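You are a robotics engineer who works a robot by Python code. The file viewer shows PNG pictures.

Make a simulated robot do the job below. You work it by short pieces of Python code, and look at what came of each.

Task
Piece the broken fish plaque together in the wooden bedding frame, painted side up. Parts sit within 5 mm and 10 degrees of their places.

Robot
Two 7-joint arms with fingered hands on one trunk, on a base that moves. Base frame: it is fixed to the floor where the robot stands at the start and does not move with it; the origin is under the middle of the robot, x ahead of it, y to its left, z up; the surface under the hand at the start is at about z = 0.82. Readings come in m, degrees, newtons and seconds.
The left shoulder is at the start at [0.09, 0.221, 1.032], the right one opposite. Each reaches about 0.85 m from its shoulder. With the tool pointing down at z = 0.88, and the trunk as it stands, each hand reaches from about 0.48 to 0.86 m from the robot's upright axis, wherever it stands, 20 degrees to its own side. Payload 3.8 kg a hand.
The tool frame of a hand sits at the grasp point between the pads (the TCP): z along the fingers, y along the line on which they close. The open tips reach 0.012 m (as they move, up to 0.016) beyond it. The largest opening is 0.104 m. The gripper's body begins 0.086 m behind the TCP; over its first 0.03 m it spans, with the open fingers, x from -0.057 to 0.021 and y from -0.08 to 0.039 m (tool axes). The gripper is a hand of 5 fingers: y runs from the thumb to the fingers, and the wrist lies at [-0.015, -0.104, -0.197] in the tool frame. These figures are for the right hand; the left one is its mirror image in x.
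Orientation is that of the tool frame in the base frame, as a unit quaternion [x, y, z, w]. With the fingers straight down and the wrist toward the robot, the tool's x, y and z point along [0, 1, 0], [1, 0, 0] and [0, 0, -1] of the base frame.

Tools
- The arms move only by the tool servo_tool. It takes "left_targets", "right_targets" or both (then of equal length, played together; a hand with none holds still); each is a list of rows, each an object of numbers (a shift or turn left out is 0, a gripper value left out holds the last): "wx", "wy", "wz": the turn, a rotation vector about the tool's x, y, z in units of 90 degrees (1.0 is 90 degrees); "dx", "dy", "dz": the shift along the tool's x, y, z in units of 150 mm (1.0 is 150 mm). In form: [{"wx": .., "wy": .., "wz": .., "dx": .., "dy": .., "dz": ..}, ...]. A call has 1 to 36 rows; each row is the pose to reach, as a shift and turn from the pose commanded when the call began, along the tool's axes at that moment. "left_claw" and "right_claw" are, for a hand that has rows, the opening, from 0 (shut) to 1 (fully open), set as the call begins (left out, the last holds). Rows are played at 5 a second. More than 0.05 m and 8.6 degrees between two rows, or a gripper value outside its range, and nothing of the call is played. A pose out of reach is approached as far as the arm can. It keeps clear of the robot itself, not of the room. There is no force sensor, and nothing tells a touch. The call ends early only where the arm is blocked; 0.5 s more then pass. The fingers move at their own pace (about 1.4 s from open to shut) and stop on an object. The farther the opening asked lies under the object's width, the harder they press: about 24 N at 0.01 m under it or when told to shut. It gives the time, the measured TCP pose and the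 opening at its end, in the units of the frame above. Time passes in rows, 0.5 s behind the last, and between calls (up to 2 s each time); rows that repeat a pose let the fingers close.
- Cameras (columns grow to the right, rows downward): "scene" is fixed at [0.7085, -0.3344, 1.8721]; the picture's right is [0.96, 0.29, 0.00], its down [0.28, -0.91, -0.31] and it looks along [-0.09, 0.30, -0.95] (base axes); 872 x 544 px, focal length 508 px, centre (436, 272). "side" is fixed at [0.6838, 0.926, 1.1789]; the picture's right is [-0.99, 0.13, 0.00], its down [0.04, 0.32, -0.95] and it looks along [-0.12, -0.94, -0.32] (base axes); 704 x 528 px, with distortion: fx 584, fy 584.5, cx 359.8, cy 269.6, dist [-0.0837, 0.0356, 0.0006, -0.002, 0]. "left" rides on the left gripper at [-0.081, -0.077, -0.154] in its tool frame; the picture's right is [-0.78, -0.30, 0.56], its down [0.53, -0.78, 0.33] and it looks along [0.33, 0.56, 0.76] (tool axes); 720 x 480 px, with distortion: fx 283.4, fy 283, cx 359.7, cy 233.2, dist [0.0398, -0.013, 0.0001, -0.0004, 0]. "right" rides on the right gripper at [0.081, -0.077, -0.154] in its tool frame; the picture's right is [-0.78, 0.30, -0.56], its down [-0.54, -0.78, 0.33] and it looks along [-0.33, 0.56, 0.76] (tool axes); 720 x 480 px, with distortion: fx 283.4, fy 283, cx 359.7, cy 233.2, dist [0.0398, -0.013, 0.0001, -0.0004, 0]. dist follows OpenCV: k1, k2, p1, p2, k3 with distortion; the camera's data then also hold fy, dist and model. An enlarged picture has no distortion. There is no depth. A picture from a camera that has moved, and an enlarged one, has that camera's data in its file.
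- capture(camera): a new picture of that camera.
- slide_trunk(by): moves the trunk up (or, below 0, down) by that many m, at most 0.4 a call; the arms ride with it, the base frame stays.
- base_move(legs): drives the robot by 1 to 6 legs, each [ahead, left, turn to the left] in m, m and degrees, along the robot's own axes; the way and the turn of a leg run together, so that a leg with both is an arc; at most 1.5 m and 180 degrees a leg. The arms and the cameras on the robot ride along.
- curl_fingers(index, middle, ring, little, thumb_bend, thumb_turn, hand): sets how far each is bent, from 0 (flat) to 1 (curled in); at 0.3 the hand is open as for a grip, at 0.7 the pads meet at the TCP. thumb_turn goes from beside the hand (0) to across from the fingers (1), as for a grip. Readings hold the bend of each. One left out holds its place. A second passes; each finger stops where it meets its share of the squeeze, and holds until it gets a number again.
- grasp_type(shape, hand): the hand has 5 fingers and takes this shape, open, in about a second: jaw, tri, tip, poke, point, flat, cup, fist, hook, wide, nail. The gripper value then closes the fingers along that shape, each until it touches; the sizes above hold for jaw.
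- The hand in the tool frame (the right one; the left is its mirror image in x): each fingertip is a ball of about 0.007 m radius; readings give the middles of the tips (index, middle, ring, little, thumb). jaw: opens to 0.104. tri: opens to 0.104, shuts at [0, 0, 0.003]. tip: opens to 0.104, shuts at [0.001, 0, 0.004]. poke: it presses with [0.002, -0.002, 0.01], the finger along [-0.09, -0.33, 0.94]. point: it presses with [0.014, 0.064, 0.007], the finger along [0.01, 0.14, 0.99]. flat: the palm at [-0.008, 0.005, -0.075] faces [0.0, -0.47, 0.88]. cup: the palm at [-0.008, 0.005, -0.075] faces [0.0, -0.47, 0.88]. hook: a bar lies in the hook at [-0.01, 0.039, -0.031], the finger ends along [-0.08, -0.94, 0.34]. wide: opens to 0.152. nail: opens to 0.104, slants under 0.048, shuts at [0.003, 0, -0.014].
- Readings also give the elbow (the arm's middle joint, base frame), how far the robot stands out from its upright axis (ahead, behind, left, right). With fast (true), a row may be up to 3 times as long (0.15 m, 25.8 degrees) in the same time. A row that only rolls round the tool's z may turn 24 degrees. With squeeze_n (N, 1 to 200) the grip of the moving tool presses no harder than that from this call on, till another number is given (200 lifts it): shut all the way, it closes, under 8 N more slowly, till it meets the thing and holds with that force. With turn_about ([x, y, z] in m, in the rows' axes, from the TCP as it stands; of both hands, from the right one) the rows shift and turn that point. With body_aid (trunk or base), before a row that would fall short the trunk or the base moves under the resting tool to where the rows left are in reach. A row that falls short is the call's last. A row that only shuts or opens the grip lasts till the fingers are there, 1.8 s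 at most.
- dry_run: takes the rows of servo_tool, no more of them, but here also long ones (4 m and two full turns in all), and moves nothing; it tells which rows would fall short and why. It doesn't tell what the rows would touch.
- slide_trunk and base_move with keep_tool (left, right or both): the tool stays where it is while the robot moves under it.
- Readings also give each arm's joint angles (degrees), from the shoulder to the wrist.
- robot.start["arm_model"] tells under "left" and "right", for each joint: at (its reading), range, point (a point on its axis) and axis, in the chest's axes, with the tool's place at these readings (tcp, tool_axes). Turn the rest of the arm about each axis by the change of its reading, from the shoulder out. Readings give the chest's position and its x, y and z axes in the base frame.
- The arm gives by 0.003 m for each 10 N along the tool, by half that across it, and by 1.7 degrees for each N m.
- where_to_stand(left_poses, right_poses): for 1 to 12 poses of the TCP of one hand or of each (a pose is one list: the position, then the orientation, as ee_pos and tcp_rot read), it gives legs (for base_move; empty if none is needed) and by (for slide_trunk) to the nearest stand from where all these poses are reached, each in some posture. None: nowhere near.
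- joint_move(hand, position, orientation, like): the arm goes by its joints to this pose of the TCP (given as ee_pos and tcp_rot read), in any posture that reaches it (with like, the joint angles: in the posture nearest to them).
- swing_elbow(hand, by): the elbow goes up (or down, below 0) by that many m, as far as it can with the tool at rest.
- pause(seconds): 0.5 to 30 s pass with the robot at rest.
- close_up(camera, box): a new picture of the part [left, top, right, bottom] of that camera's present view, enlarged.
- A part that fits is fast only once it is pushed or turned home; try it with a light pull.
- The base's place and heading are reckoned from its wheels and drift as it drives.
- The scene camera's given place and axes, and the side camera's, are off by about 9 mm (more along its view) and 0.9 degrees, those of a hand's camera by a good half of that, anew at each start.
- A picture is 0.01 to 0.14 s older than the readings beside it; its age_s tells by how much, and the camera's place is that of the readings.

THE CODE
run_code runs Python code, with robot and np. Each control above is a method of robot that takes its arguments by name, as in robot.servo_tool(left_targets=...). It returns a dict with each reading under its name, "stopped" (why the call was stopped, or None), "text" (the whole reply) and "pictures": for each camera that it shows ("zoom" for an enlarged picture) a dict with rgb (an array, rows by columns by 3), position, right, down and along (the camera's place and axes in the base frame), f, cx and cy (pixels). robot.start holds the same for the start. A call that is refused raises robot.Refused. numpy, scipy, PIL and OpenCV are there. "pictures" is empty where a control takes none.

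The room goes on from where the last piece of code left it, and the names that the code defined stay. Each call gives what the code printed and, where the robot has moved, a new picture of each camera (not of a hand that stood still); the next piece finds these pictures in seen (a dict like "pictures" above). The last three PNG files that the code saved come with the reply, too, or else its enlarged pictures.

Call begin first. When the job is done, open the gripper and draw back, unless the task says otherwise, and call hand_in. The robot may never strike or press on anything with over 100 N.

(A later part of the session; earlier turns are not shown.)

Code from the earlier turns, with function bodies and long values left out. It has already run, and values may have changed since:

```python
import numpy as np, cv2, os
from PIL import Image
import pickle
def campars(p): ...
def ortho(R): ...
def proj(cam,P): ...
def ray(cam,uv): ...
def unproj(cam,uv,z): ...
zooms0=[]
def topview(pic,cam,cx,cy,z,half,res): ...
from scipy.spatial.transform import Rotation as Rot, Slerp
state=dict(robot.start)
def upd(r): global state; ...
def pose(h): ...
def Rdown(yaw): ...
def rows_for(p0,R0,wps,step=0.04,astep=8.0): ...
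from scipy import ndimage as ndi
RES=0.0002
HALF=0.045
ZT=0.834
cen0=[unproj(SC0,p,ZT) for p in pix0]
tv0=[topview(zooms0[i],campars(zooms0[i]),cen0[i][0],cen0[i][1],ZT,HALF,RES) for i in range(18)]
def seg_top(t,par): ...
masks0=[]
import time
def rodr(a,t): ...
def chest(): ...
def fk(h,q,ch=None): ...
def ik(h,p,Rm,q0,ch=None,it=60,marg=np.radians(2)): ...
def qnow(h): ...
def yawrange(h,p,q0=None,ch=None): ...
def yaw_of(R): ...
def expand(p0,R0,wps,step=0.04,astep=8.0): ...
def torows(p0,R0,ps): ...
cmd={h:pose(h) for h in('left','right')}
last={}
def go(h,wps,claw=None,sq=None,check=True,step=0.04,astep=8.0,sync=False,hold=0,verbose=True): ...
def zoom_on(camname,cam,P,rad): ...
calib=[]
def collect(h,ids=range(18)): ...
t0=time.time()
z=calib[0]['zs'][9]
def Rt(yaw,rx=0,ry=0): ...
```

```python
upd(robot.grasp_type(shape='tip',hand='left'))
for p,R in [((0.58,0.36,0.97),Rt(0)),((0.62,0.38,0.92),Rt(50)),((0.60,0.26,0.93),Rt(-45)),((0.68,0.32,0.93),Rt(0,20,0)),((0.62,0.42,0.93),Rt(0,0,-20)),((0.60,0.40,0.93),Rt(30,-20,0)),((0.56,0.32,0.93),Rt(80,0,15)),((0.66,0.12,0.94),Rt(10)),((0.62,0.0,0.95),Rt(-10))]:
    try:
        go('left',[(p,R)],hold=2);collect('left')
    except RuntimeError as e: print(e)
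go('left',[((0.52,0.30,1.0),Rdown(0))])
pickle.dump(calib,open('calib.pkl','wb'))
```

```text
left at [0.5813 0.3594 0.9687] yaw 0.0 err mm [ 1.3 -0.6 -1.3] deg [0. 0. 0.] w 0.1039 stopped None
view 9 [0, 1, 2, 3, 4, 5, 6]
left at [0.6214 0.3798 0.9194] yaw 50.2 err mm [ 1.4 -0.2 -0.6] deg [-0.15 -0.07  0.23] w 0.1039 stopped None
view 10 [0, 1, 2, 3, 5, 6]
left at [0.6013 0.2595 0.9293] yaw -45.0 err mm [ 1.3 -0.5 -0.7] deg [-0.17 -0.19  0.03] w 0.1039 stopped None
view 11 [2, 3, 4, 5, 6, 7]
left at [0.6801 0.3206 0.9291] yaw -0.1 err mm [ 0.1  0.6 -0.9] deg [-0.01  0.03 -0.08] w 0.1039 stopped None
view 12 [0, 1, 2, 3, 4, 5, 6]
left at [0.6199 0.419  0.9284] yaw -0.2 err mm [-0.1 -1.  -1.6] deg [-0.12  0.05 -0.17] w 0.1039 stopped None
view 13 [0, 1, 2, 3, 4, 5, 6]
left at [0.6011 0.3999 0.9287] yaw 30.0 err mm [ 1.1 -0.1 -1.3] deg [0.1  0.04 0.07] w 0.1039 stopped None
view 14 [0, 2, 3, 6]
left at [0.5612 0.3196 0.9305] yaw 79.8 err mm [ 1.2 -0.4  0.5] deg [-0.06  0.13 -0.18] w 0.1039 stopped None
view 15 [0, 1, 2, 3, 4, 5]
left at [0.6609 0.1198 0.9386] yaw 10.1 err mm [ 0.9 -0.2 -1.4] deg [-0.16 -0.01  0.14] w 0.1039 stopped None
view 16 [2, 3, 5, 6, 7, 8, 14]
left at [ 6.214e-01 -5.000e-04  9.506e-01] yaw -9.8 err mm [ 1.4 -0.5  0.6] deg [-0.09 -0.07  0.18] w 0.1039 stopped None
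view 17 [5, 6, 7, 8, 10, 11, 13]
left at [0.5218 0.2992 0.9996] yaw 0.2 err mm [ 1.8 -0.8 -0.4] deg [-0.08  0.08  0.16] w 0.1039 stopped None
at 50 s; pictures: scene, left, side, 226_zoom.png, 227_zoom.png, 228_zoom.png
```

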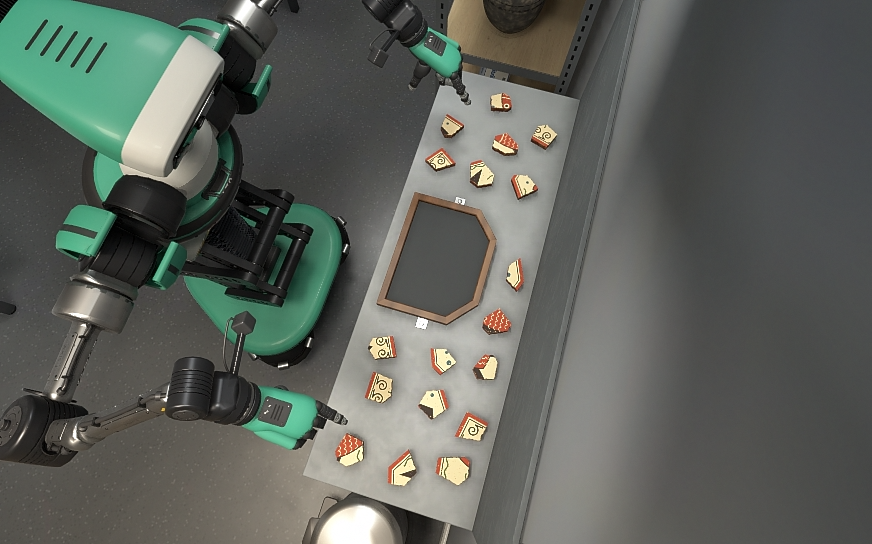

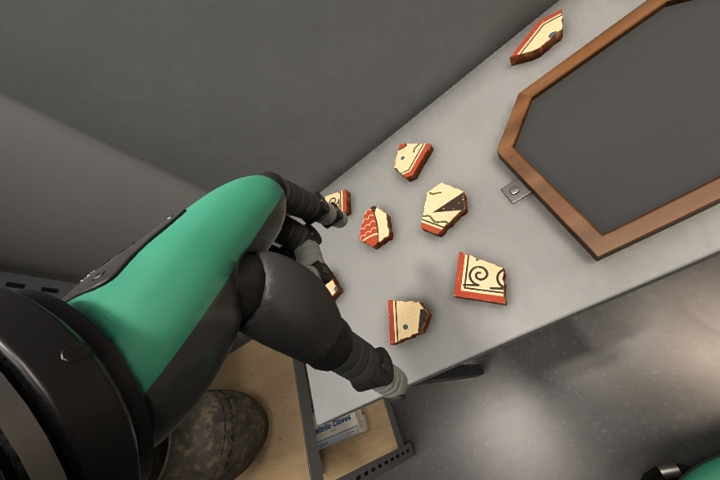

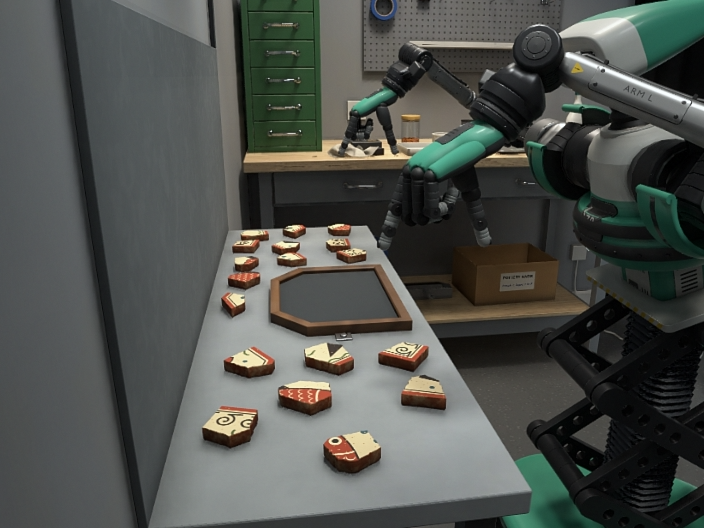

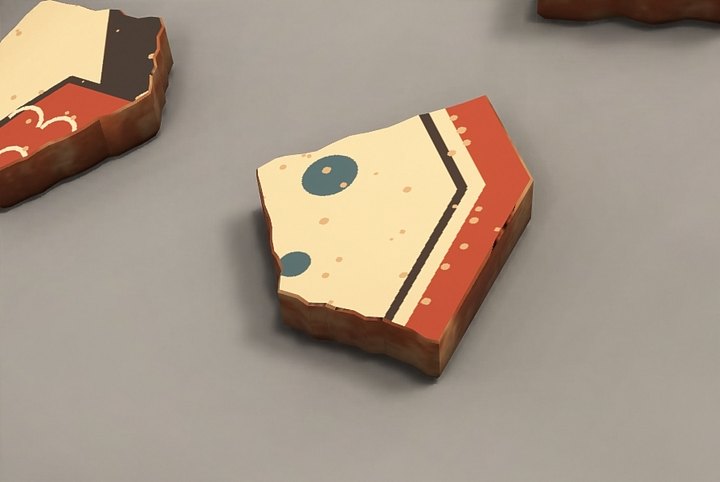

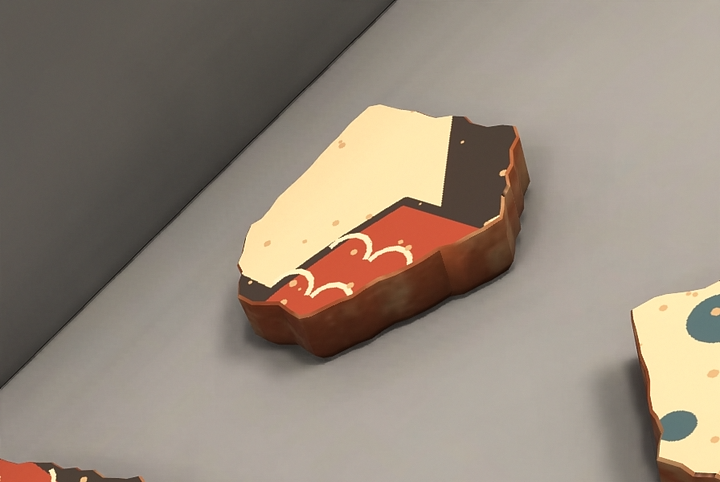

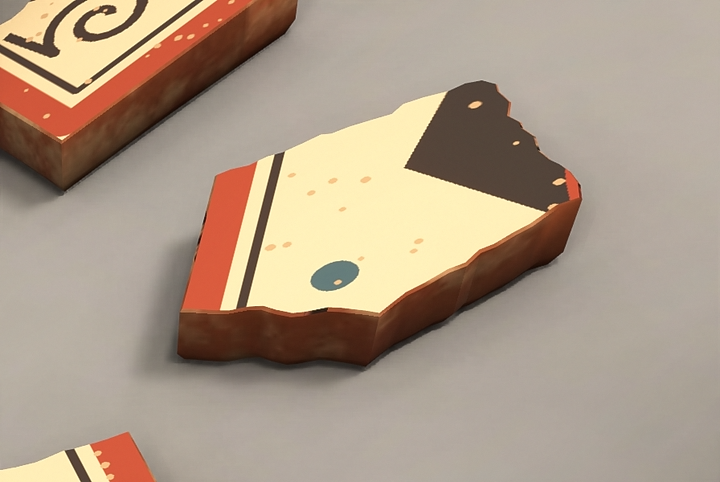

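```python
from scipy.optimize import least_squares
SD0=campars(robot.start['pictures']['side'])
sidez={i:zoom_on('side',SD0,cen0[i],0.045) for i in range(18)}
def gray(t): return t[...,1].astype(np.float32)
def match(i,pic,cam,zt=ZT,shift=(0,0)):
    H2=0.075
    big=topview(pic,cam,cen0[i][0]+shift[0],cen0[i][1]+shift[1],zt,H2,RES)
    m=ndi.binary_erosion(masks0[i],iterations=3).astype(np.uint8)
    T=gray(tv0[i]);B=gray(big)
    s=3
    Ts=cv2.resize(T,None,fx=1/s,fy=1/s,interpolation=cv2.INTER_AREA);Bs=cv2.resize(B,None,fx=1/s,fy=1/s,interpolation=cv2.INTER_AREA)
    ms=cv2.resize(ndi.binary_dilation(masks0[i],iterations=3).astype(np.uint8),None,fx=1/s,fy=1/s,interpolation=cv2.INTER_NEAREST)
    sc=np.nan_to_num(cv2.matchTemplate(cv2.GaussianBlur(Bs,(0,0),1),cv2.GaussianBlur(Ts,(0,0),1),cv2.TM_CCOEFF_NORMED,mask=ms.astype(np.float32)),nan=0,posinf=0,neginf=0)
    _,mx,_,loc=cv2.minMaxLoc(sc)
    if mx<0.5:return None
    # warp: big -> template, mask given on template
    W=np.array([[1,0,-loc[0]*s],[0,1,-loc[1]*s]],np.float32)
    try:
        for g,mm in((5,ndi.binary_dilation(masks0[i],iterations=2).astype(np.uint8)),(1.5,m)):
            cc,W=cv2.findTransformECC(cv2.GaussianBlur(B,(0,0),g),cv2.GaussianBlur(T,(0,0),g),W,cv2.MOTION_AFFINE,(3,60,1e-6),mm,1)
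    except cv2.error: return None
    Wi=cv2.invertAffineTransform(W)
    gy,gx=np.gradient(cv2.GaussianBlur(T,(0,0),1.5));w=np.hypot(gx,gy)*m
    c=np.array(ndi.center_of_mass(w))[::-1]
    pts=np.array([c+40*np.array([np.cos(a),np.sin(a)]) for a in(0,2.094,4.189)])
    pb=pts@Wi[:,:2].T+Wi[:,2]
    P0=np.c_[cen0[i][0]+HALF-(pts[:,1]+.5)*RES,cen0[i][1]+HALF-(pts[:,0]+.5)*RES,np.full(3,ZT)]
    P1=np.c_[cen0[i][0]+shift[0]+H2-(pb[:,1]+.5)*RES,cen0[i][1]+shift[1]+H2-(pb[:,0]+.5)*RES,np.full(3,zt)]
    return cc,P0,P1
obs=[]
for k,c in enumerate(calib+[dict(h='side',zs=sidez,pic=robot.start['pictures']['side'])]):
    s=''
    for i,z in c['zs'].items():
        if z is None: continue
        m=match(i,z,campars(z))
        if m is None: s+=f' {i}:-';continue
        d=(m[2]-m[1]).mean(0)*1000
        s+=f' {i}:{m[0]:.2f}({d[0]:.0f},{d[1]:.0f})'
        if m[0]>0.93: obs.append((k,c['h'],i,campars(z),m[1],m[2]))
    print(k,c['h'],s)
print(len(obs))
Image.fromarray(np.zeros((8,8,3),np.uint8)).save('n.png')
```

```text
0 right  8:1.00(1,-1) 9:1.00(-3,-3) 10:0.99(-1,-3) 11:1.00(1,-3) 12:0.98(-3,-5) 13:0.99(-0,-5) 14:1.00(1,-5) 15:- 16:- 17:-
1 right  10:0.96(3,2) 12:0.99(0,-0) 13:0.99(3,-0) 14:1.00(4,-0) 15:0.61(-24,-23) 16:0.98(2,-2) 17:0.98(4,-2)
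2 right  7:1.00(-1,-7) 8:1.00(-1,-8) 9:0.97(-4,-9) 10:0.98(-2,-9) 11:- 12:0.75(-4,-11) 13:- 14:- 17:0.98(-1,-14)
3 right  7:1.00(-2,-4) 8:0.97(-2,-5) 10:0.40(73,-63) 11:0.55(-19,-5) 13:0.99(-3,-10) 14:0.36(40,-35) 17:0.71(48,-31)
4 right  8:0.99(1,-1) 10:0.99(-1,-3) 11:1.00(1,-3) 12:1.00(-3,-5) 13:0.79(21,65) 14:- 15:1.00(-4,-9) 16:- 17:0.67(-33,31)
5 right  8:1.00(0,-0) 9:1.00(-5,-3) 10:0.99(-2,-3) 11:1.00(0,-2) 12:0.99(-5,-5) 13:1.00(-1,-5) 14:- 15:0.90(-5,-9) 16:- 17:-
6 right  8:1.00(0,1) 9:1.00(-4,-1) 10:1.00(-1,-1) 11:1.00(0,-1) 12:0.99(-4,-3) 13:0.99(-1,-3) 14:1.00(0,-4) 15:0.65(-14,-15) 16:- 17:-
7 right  12:0.98(-1,1) 13:0.98(0,0) 14:1.00(-0,1) 15:- 16:0.98(-0,-0) 17:0.98(-0,0)
8 right  9:0.99(4,0) 12:0.98(4,-1) 13:0.99(7,-1) 14:0.79(8,-2) 15:1.00(4,-3) 16:0.99(6,-4) 17:0.99(7,-3)
9 left  0:0.98(3,-3) 1:0.99(1,-5) 2:1.00(3,-4) 3:1.00(3,-4) 4:1.00(1,-6) 5:0.99(2,-5) 6:1.00(2,-5)
10 left  0:0.96(1,-3) 1:0.99(-1,-5) 2:1.00(3,-4) 3:1.00(2,-5) 5:0.95(2,-6) 6:0.86(3,-5)
11 left  2:0.91(7,-1) 3:0.77(-10,-23) 4:1.00(3,-5) 5:0.97(4,-4) 6:- 7:1.00(3,-3)
12 left  0:0.64(-1,-2) 1:0.99(-1,-4) 2:- 3:1.00(2,-4) 4:1.00(-0,-6) 5:0.99(2,-5) 6:1.00(3,-5)
13 left  0:0.69(2,-3) 1:1.00(0,-4) 2:1.00(3,-3) 3:1.00(2,-4) 4:1.00(1,-5) 5:0.99(2,-4) 6:1.00(2,-3)
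14 left  0:0.97(2,-5) 2:1.00(2,-5) 3:1.00(2,-6) 6:0.96(3,-6)
15 left  0:1.00(3,-4) 1:0.98(1,-5) 2:1.00(4,-4) 3:1.00(4,-4) 4:1.00(1,-6) 5:0.99(3,-6)
16 left  2:0.37(12,50) 3:- 5:- 6:0.65(-195,-274) 7:1.00(4,-5) 8:1.00(4,-6) 14:-
17 left  5:0.99(5,4) 6:0.79(3,9) 7:0.64(6,-5) 8:1.00(5,-5) 10:1.00(4,-6) 11:1.00(5,-6) 13:0.99(4,-7)
18 side  0:1.00(-3,-6) 1:0.99(-2,-7) 2:1.00(-2,-5) 3:0.74(-1,2) 4:1.00(-2,-7) 5:0.99(-1,-6) 6:1.00(-1,-5) 7:1.00(0,-4) 8:0.98(1,-4) 9:0.99(2,-6) 10:0.99(2,-4) 11:0.99(2,-3) 12:0.98(2,-6) 13:0.98(3,-5) 14:0.98(3,-3) 15:0.98(3,-6) 16:0.99(3,-4) 17:0.99(3,-3)
110
at 50 s; pictures: n.png
```

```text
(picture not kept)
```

```python
def corr(cam,x):
    c=dict(cam);R=ortho(cam['R'])
    c['C']=cam['C']+R.T@x[:3];c['R']=Rot.from_rotvec(x[3:6]).as_matrix()@R
    return c
O=[]
for k,h,i,cam,P0,P1 in obs:
    c0=campars(zooms0[i]);O.append((k,h,i,cam,proj(cam,P1),c0,proj(c0,P0)))
NV=len(calib)
IDX={'scene':0,'side':6,'right':12,'left':18}
def viewcam(x,k,h,cam):
    c=corr(cam,x[IDX[h]:IDX[h]+6])
    if h!='side':
        v=x[25+6*k:31+6*k];p=calib[k]['pose'][0];dR=Rot.from_rotvec(v[3:]).as_matrix()
        c['C']=p+dR@(c['C']-p)+v[:3];c['R']=c['R']@dR.T
    return c
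def resid(x,raw=False):
    out=[];zt=x[24]
    for k,h,i,cam,uv,c0,uv0 in O:
        A=unproj(corr(c0,x[:6]),uv0,zt);B=unproj(viewcam(x,k,h,cam),uv,zt)
        out.append((A-B)[:,:2].ravel())
    if raw:return out
    r=np.concatenate(out)/0.00025
    pri=np.r_[x[:12]/np.tile([.008]*3+[.012]*3,2),x[12:24]/np.tile([.004]*3+[.008]*3,2),x[25:]/np.tile([.0004]*3+[.0015]*3,NV)]
    return np.r_[r,pri]
x0=np.zeros(25+6*NV);x0[24]=0.834
sol=least_squares(resid,x0,x_scale=0.001,loss='soft_l1')
X=sol.x
for h in IDX: print(h,np.round(X[IDX[h]:IDX[h]+3]*1000,2),np.round(np.degrees(X[IDX[h]+3:IDX[h]+6]),3))
print('zt',X[24])
cov=np.linalg.inv(sol.jac.T@sol.jac);print(np.round(np.sqrt(np.diag(cov))[:25]*1000,2))
rr=resid(X,True);print('rms mm',np.sqrt(np.mean(np.concatenate(rr)**2))*1000)
for k in range(NV+1):
    e=np.concatenate([r for r,o in zip(rr,O) if o[0]==k])
    print(k,'%.2f'%(np.sqrt(np.mean(e**2))*1000),(np.round(X[25+6*k:28+6*k]*1000,2),np.round(np.degrees(X[28+6*k:31+6*k]),2)) if k<NV else '')
```

```text
scene [-1.22 -0.21 -7.01] [ 0.33  -0.112  0.152]
side [-6.99  0.65 -2.28] [-0.049 -0.265 -0.167]
right [ 2.62 -0.57  7.34] [-0.405 -0.063  0.006]
left [0.84 3.44 2.57] [-0.631 -0.137  0.378]
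zt 0.834269726581389
[0.84 0.66 1.11 0.51 0.73 0.7  0.7  0.7  0.86 0.13 0.69 0.27 0.56 0.43
 0.6  0.89 0.86 0.84 0.56 0.45 0.59 0.92 0.99 0.92 0.72]
rms mm 0.09728916515625631
0 0.12 (array([-0.12,  0.21, -1.26]), array([ 0.01,  0.06, -0.01]))
1 0.07 (array([-0.01, -0.07,  0.31]), array([ 0.01, -0.01, -0.03]))
2 0.04 (array([ 0.56, -0.11,  0.01]), array([-0.03, -0.03,  0.08]))
3 0.09 (array([0.71, 0.64, 0.11]), array([ 0.12, -0.05, -0.04]))
4 0.04 (array([-0.8 ,  0.54, -0.12]), array([0.04, 0.05, 0.04]))
5 0.04 (array([ 0.01, -0.57,  0.39]), array([-0.01,  0.02, -0.04]))
6 0.04 (array([ 0.3 ,  0.12, -0.29]), array([-0.08, -0.02,  0.04]))
7 0.14 (array([-1.11, -0.51,  0.64]), array([-0.05, -0.11, -0.01]))
8 0.04 (array([ 0.64,  0.2 , -0.81]), array([ 0.  ,  0.01, -0.  ]))
9 0.08 (array([0.1 , 0.34, 0.03]), array([-0.02,  0.  ,  0.1 ]))
10 0.07 (array([ 0.06, -0.19, -0.21]), array([-0.03, -0.02,  0.01]))
11 0.05 (array([-0.27, -0.14,  0.46]), array([-0.14, -0.04, -0.06]))
12 0.06 (array([0.43, 0.11, 0.14]), array([-0.  , -0.04, -0.09]))
13 0.07 (array([ 0.46, -0.7 , -0.07]), array([-0.  , -0.  , -0.09]))
14 0.06 (array([-0.15,  0.99,  0.44]), array([-0.02,  0.02,  0.02]))
15 0.04 (array([-0.5 , -0.19, -0.14]), array([-0.03,  0.14,  0.03]))
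16 0.05 (array([-0.18,  0.05,  0.08]), array([-0.02,  0.01,  0.  ]))
17 0.10 (array([-0.55, -0.44, -0.81]), array([-0.  , -0.01,  0.08]))
18 0.18
at 50 s; pictures: none, as the robot has not moved
```

```python
ZT=float(X[24]);TH=0.014
def ccam(name,pic): return corr(campars(pic),X[IDX[name]:IDX[name]+6])
cen=[]
for i in range(18):
    r_,c_=ndi.center_of_mass(masks0[i]);P=np.array([cen0[i][0]+HALF-(r_+.5)*RES,cen0[i][1]+HALF-(c_+.5)*RES,0.834])
    cen.append(unproj(ccam('scene',zooms0[i]),proj(campars(zooms0[i]),P),ZT))
stack={i:[topview(zooms0[i],ccam('scene',zooms0[i]),cen[i][0],cen[i][1],ZT,HALF,RES)] for i in range(18)}
scams={i:[ccam('scene',zooms0[i])] for i in range(18)}
for k,h,i,cam,P0,P1 in obs:
    pic=sidez[i] if h=='side' else calib[k]['zs'][i]
    c=viewcam(X,k,h,cam)
    d=c['C']-cen[i]
    if np.hypot(d[0],d[1])/d[2]>1.8: continue
    stack[i].append(topview(pic,c,cen[i][0],cen[i][1],ZT,HALF,RES));scams[i].append(c)
print([len(stack[i]) for i in range(18)])
def cls_top(t):
    f=cv2.GaussianBlur(t.astype(np.float32),(0,0),0.7)
    R,G,B=f[...,0],f[...,1],f[...,2]
    cream=(R>165)&(G>135)&(R-B>38)
    cv=np.median(G[cream]) if cream.sum()>100 else 220
    cream&=G>0.72*cv
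    red=(R>0.62*cv)&(R-G>0.33*cv)&(G/R<0.52)
    s=(R-B)/(R+B+20)
    dark=(G<0.45*cv)&(G>0.2*cv)&(s<0.175)&(s>0.06)&((R-G)<0.09*cv)
    green=(G>R)&(G-B>25);blue=(B-R>12)&(G-R>12)
    m=cream|red|ndi.binary_opening(dark,iterations=2)|green|blue
    m=ndi.binary_closing(m,structure=cv2.getStructuringElement(cv2.MORPH_ELLIPSE,(9,9)))
    return m
tex=[];mask=[];vis=[]
for i in range(18):
    ms=np.array([cls_top(t) for t in stack[i]]).astype(np.float32)
    valid=np.array([t.sum(2)>0 for t in stack[i]]).astype(np.float32)
    v=(ms*valid).sum(0)/np.maximum(valid.sum(0),1)
    m=ndi.binary_fill_holes(ndi.gaussian_filter(v,1.2)>0.55)
    lab,n=ndi.label(m);m=lab==np.bincount(lab[lab>0]).argmax()
    m=ndi.binary_closing(m,structure=cv2.getStructuringElement(cv2.MORPH_ELLIPSE,(25,25)))
    m=ndi.binary_fill_holes(m)
    t=np.median(np.array(stack[i]),0).astype(np.uint8)
    tex.append(t);mask.append(m)
    vv=t.copy();cs,_=cv2.findContours(m.astype(np.uint8),cv2.RETR_EXTERNAL,cv2.CHAIN_APPROX_NONE)
    cv2.drawContours(vv,cs,-1,(0,255,255),1);cv2.putText(vv,str(i),(25,55),0,0.8,(0,0,255),2);vis.append(vv[20:430,20:430])
print([round(m.sum()*.04) for m in mask],sum(m.sum() for m in mask)*.04)
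for k in range(2):
    Image.fromarray(np.vstack([np.hstack(vis[k*9+j*3:k*9+j*3+3]) for j in range(3)])).save(f't{k}.png')
```

```text
[6, 7, 7, 7, 6, 8, 5, 5, 9, 6, 8, 6, 8, 9, 5, 3, 4, 5]
code15:23: RuntimeWarning: invalid value encountered in divide
  red=(R>0.62*cv)&(R-G>0.33*cv)&(G/R<0.52)
[1747, 1245, 1627, 2183, 1991, 2565, 2075, 1652, 2001, 2019, 1742, 1774, 2220, 1776, 2038, 2236, 2210, 2372] 35473.840000000004
at 50 s; pictures: t0.png, t1.png
```

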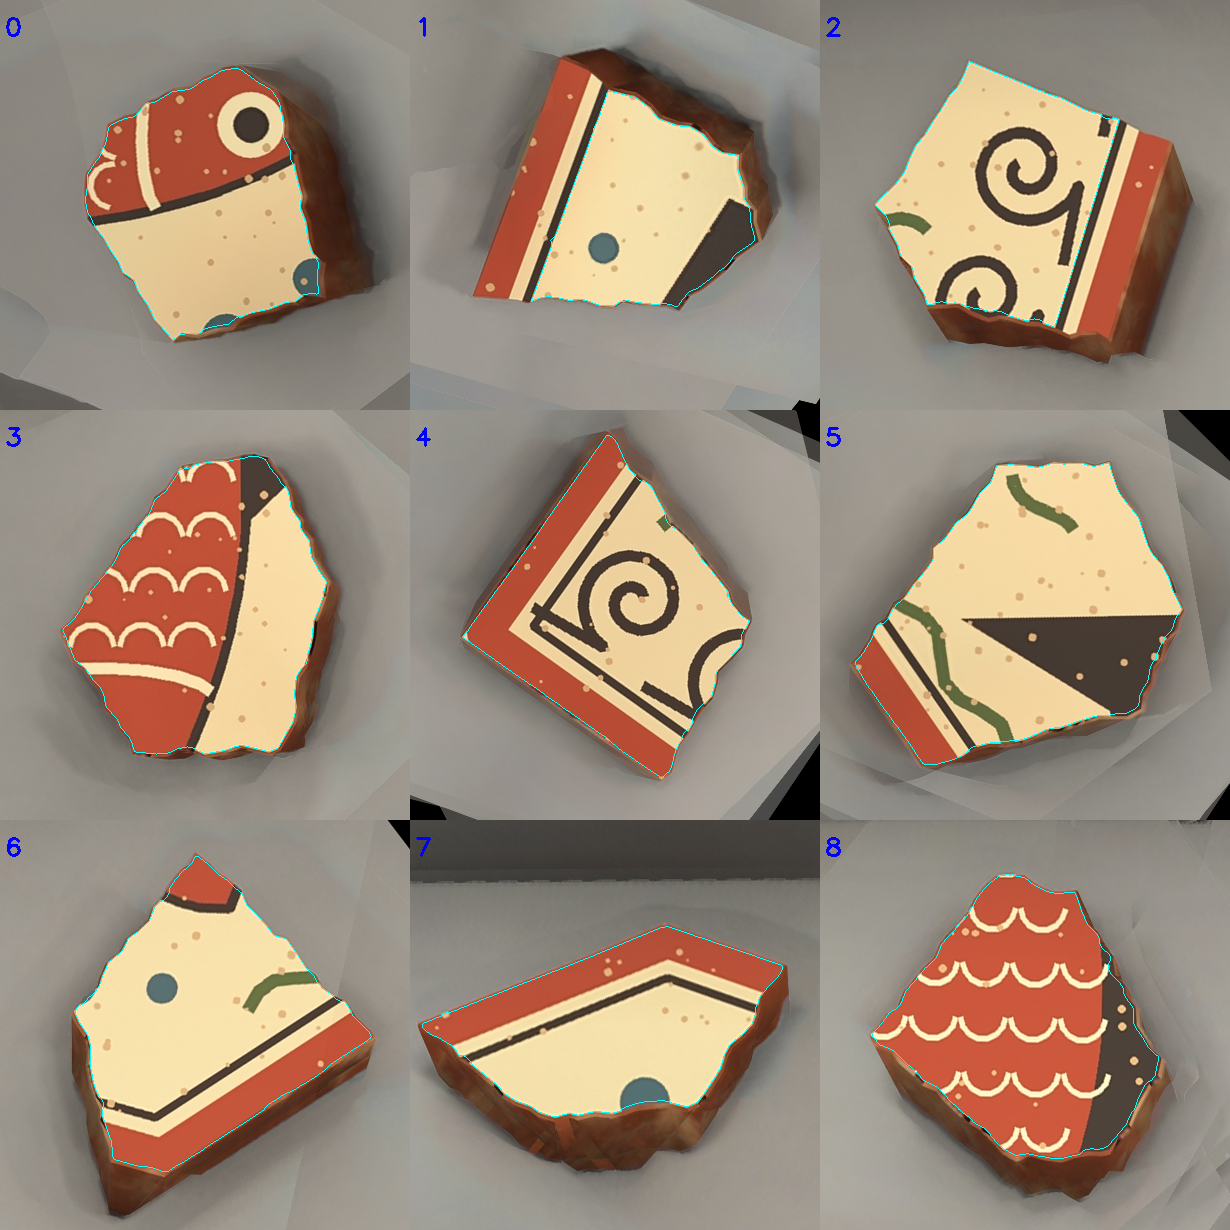

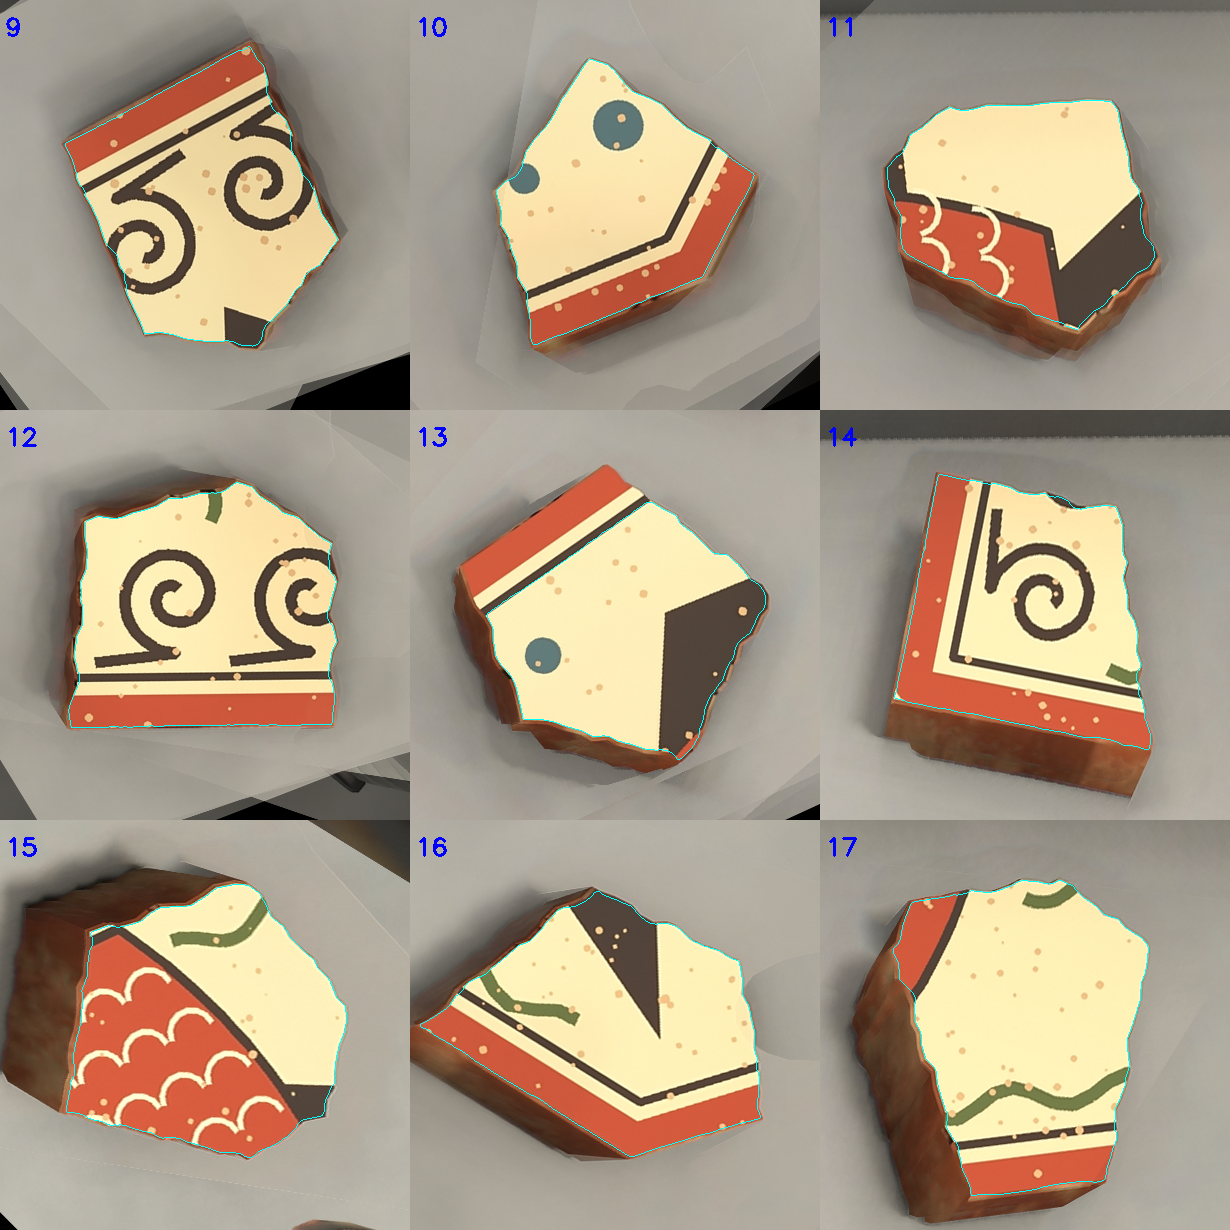

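```python
for i in range(18):
    with np.errstate(all='ignore'):
        ms=np.array([cls_top(t) for t in stack[i]]).astype(np.float32)
    valid=np.array([t.sum(2)>0 for t in stack[i]]).astype(np.float32)
    v=(ms*valid).sum(0)/np.maximum(valid.sum(0),1)
    m=ndi.binary_opening(ndi.gaussian_filter(v,1.2)>0.55,iterations=2)
    m=ndi.binary_closing(m,structure=cv2.getStructuringElement(cv2.MORPH_ELLIPSE,(25,25)))
    lab,n=ndi.label(m);m=ndi.binary_fill_holes(lab==np.bincount(lab[lab>0]).argmax())
    mask[i]=m
print([round(m.sum()*.04) for m in mask],sum(m.sum() for m in mask)*.04)
SC=ccam('scene',robot.start['pictures']['scene'])
# frame corner zooms
fc_guess=[(0.56,0.14),(0.695,0.14),(0.74,0.09),(0.74,-0.05),(0.695,-0.10),(0.56,-0.10)]
fz=[zoom_on('scene',SC,(*g,0.832),0.05) for g in fc_guess]
SD=ccam('side',robot.start['pictures']['side'])
fs=[zoom_on('side',SD,(*g,0.832),0.04) for g in fc_guess]
t=[topview(z,ccam('scene',z),g[0],g[1],0.832,0.03,0.00015) for z,g in zip(fz,fc_guess)]
Image.fromarray(np.vstack([np.hstack(t[:3]),np.hstack(t[3:])])).save('t0.png')
t=[topview(z,ccam('side',z),g[0],g[1],0.832,0.03,0.00015) for z,g in zip(fs,fc_guess)]
Image.fromarray(np.vstack([np.hstack(t[:3]),np.hstack(t[3:])])).save('t1.png')
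Image.fromarray(np.hstack([fs[0]['rgb'],fs[5]['rgb']])).save('t2.png')
```

```text
[1747, 1768, 2078, 2183, 1990, 2565, 2074, 1652, 2000, 2018, 1741, 1774, 2220, 2179, 2038, 2236, 2208, 2372] 36841.8
at 50 s; pictures: t0.png, t1.png, t2.png
```

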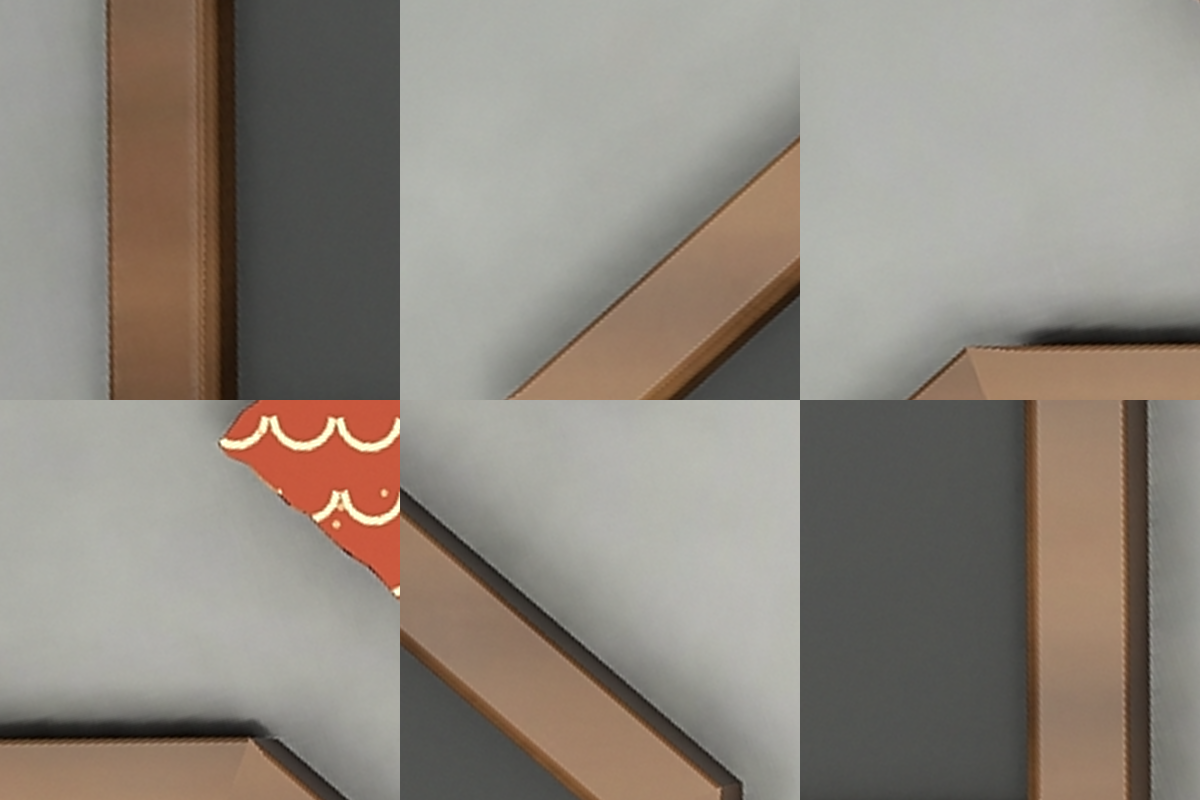

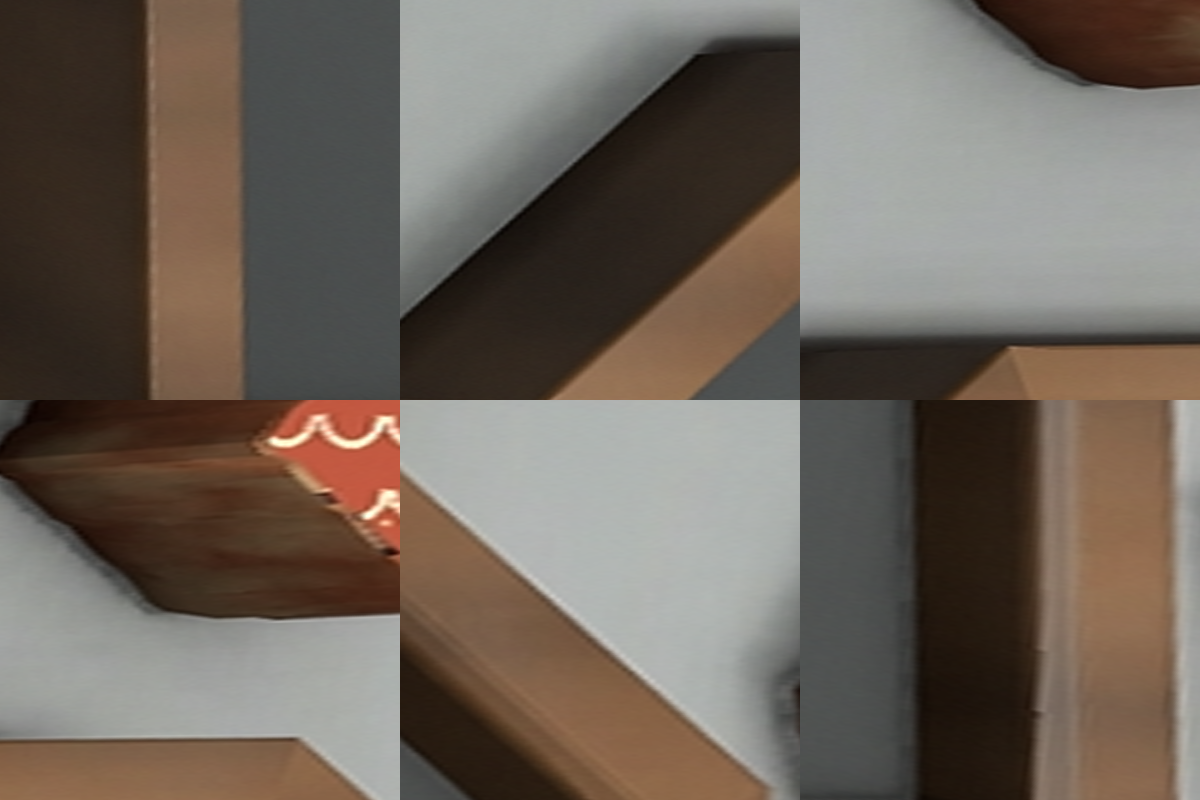

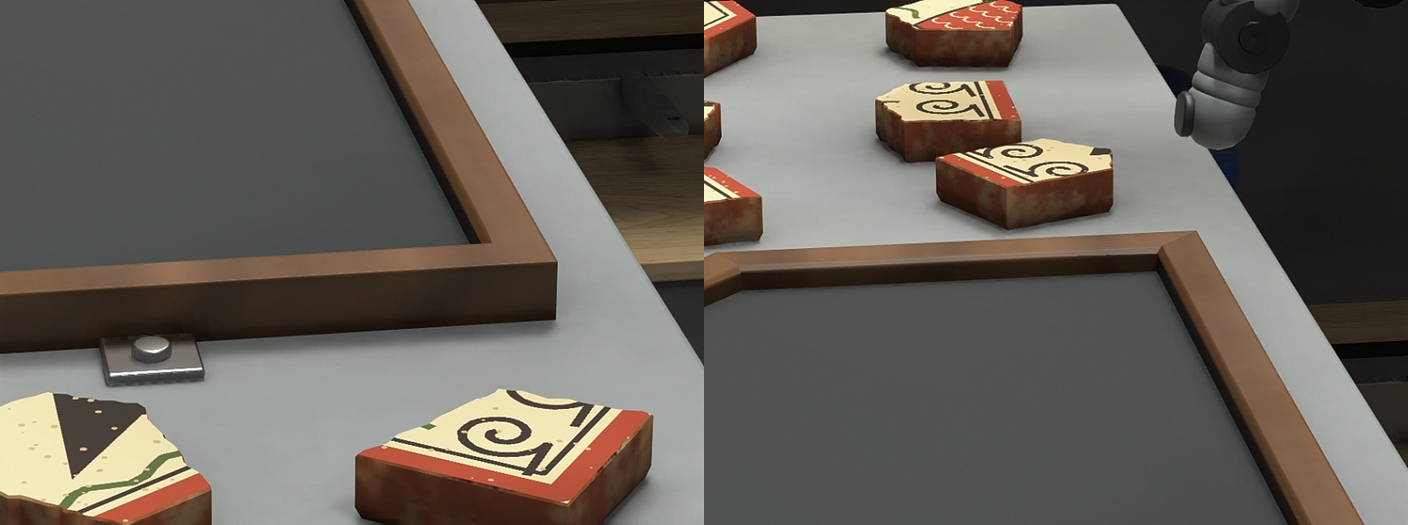

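```python
fc_guess=[(0.517,0.148),(0.655,0.148),(0.702,0.095),(0.702,-0.055),(0.655,-0.11),(0.517,-0.11)]
fz=[zoom_on('scene',SC,(*g,0.832),0.05) for g in fc_guess]
t=[topview(z,ccam('scene',z),g[0],g[1],ZT,0.025,0.0001).copy() for z,g in zip(fz,fc_guess)]
Image.fromarray(np.vstack([np.hstack(t[:3]),np.hstack(t[3:])])).save('t0.png')
```

```text
at 50 s; pictures: t0.png
```

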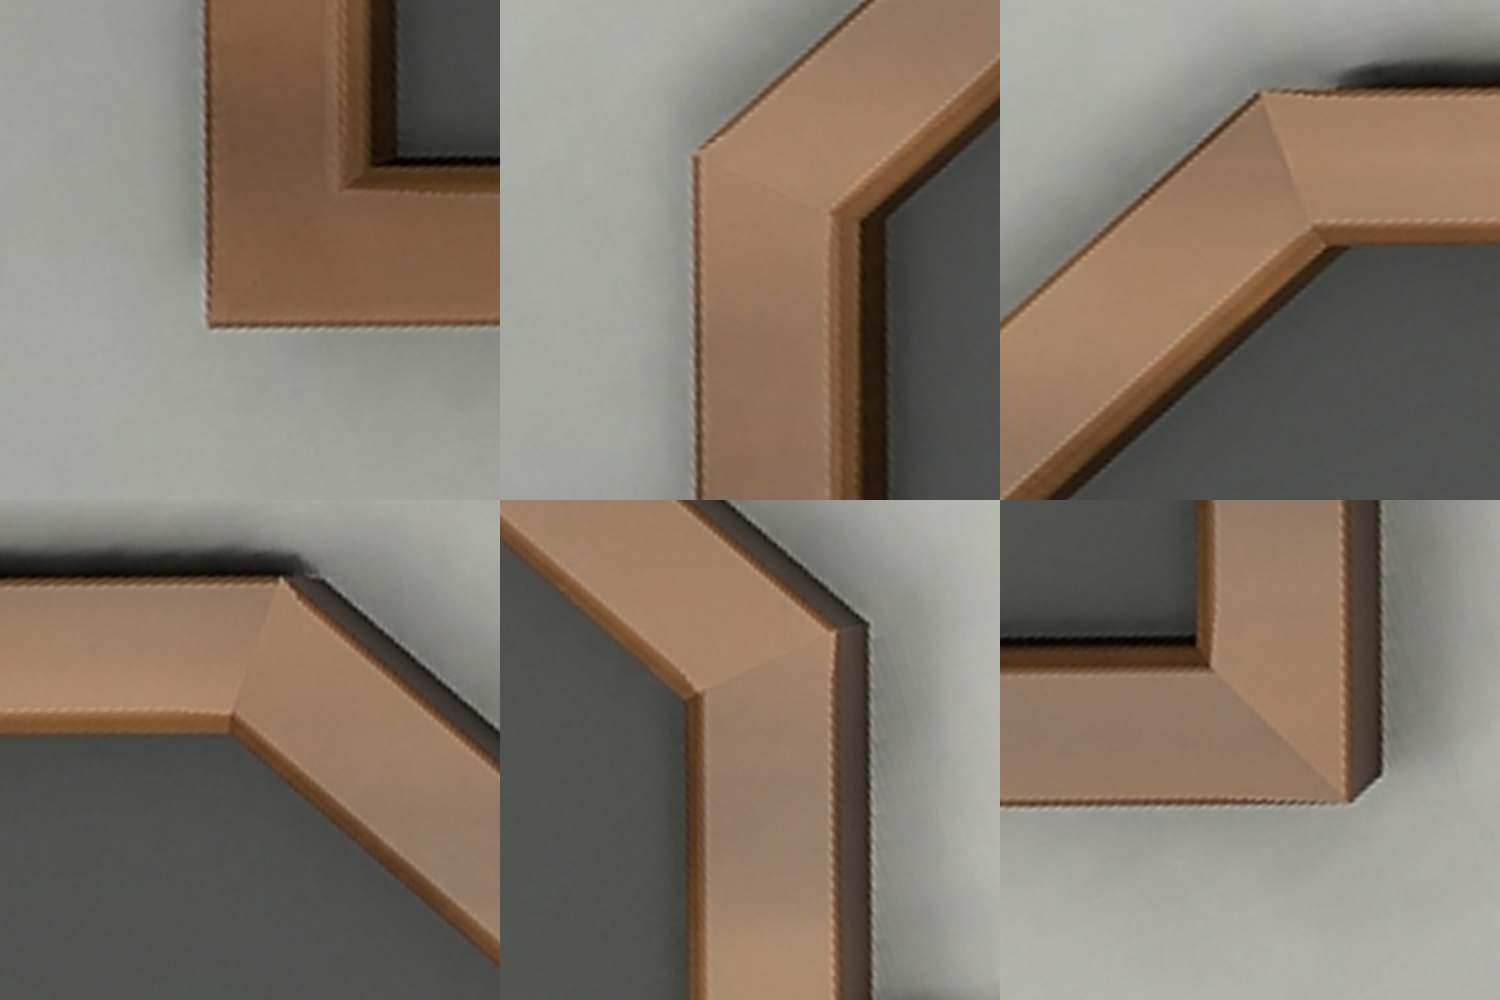

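```python
pc=[(208,327),(196,155),(263,91),(282,76),(338,130),(348,302)]
FO=np.array([(g[0]+0.025-v*1e-4,g[1]+0.025-u*1e-4) for g,(u,v) in zip(fc_guess,pc)])
def offset_poly(P,d):
    n=len(P);c=P.mean(0);L=[]
    for k in range(n):
        a,b=P[k],P[(k+1)%n];t=(b-a)/np.linalg.norm(b-a);nn=np.array([-t[1],t[0]])
        if nn@(c-a)<0:nn=-nn
        L.append((nn,nn@a+d))
    return np.array([np.linalg.solve(np.array([L[k-1][0],L[k][0]]),[L[k-1][1],L[k][1]]) for k in range(n)]),L
FI,FL=offset_poly(FO,0.015)
print(np.round(FO,4),np.round(FI,4),np.round(np.linalg.norm(np.roll(FI,-1,0)-FI,axis=1),4))
def R2(a):
    a=np.radians(a);return np.array([[np.cos(a),-np.sin(a)],[np.sin(a),np.cos(a)]])
def pix2loc(rc): return np.c_[HALF-(rc[:,0]+.5)*RES,HALF-(rc[:,1]+.5)*RES]
cont=[];sdf=[];com=[];cnorm=[]
for i in range(18):
    m=mask[i]
    d=ndi.gaussian_filter((ndi.distance_transform_edt(~m)-ndi.distance_transform_edt(m)),1.5)*RES
    sdf.append(d)
    cs,_=cv2.findContours(m.astype(np.uint8),cv2.RETR_EXTERNAL,cv2.CHAIN_APPROX_NONE)
    c=pix2loc(cs[0][:,0,::-1].astype(float));c=ndi.gaussian_filter1d(c,2,axis=0,mode='wrap')
    s=np.r_[0,np.cumsum(np.linalg.norm(np.diff(np.r_[c,c[:1]],axis=0),axis=1))]
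    ss=np.arange(0,s[-1],0.0005);c=np.c_[np.interp(ss,s,np.r_[c[:,0],c[0,0]]),np.interp(ss,s,np.r_[c[:,1],c[0,1]])]
    if np.sum(c[:,0]*np.roll(c[:,1],-1)-c[:,1]*np.roll(c[:,0],-1))<0:c=c[::-1]
    t=np.roll(c,-3,0)-np.roll(c,3,0);t/=np.linalg.norm(t,axis=1)[:,None];n=np.c_[t[:,1],-t[:,0]]
    cont.append(c+n*0.0001);cnorm.append(n);com.append(pix2loc(np.array([ndi.center_of_mass(m)]))[0])
def sd(i,p):
    r=(HALF-p[...,0])/RES-.5;c=(HALF-p[...,1])/RES-.5
    rc=np.clip(r,0,449);cc=np.clip(c,0,449)
    return ndi.map_coordinates(sdf[i],[rc,cc],order=1)+np.hypot(r-rc,c-cc)*RES
def colat(i,p):
    r=(HALF-p[...,0])/RES-.5;c=(HALF-p[...,1])/RES-.5
    return np.stack([ndi.map_coordinates(tex[i][...,k].astype(float),[r,c],order=1) for k in range(3)],-1)
# corners by polygon approximation
vis=[];corn=[]
for i in range(18):
    ap=cv2.approxPolyDP((cont[i]*1e5).astype(np.float32)[:,None,:],230,True)[:,0,:]/1e5
    idx=sorted(int(np.argmin(np.linalg.norm(cont[i]-a,axis=1))) for a in ap);corn.append(idx)
    v=np.where(mask[i][...,None],tex[i],120).astype(np.uint8).copy()
    for n,k in enumerate(idx):
        p=cont[i][k];q=(int((HALF-p[1])/RES),int((HALF-p[0])/RES));cv2.circle(v,q,5,(0,255,0),-1)
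        k2=idx[(n+1)%len(idx)];pm=(p+cont[i][k2])/2*1.2
        cv2.putText(v,str(n),(int((HALF-pm[1])/RES)-8,int((HALF-pm[0])/RES)+8),0,0.9,(255,255,255),2)
    cv2.putText(v,str(i),(5,35),0,1.2,(0,0,255),3);vis.append(cv2.resize(v,(300,300),interpolation=cv2.INTER_AREA))
Image.fromarray(np.vstack([np.hstack(vis[k*6:k*6+6]) for k in range(3)])).save('t0.png')
```

```text
[[ 0.5093  0.1522]
 [ 0.6645  0.1534]
 [ 0.7179  0.0937]
 [ 0.7194 -0.0582]
 [ 0.667  -0.1188]
 [ 0.5118 -0.1198]] [[ 0.5244  0.1373]
 [ 0.6578  0.1383]
 [ 0.703   0.0879]
 [ 0.7043 -0.0527]
 [ 0.6601 -0.1038]
 [ 0.5267 -0.1047]] [0.1334 0.0677 0.1406 0.0676 0.1334 0.242 ]
at 50 s; pictures: t0.png
```

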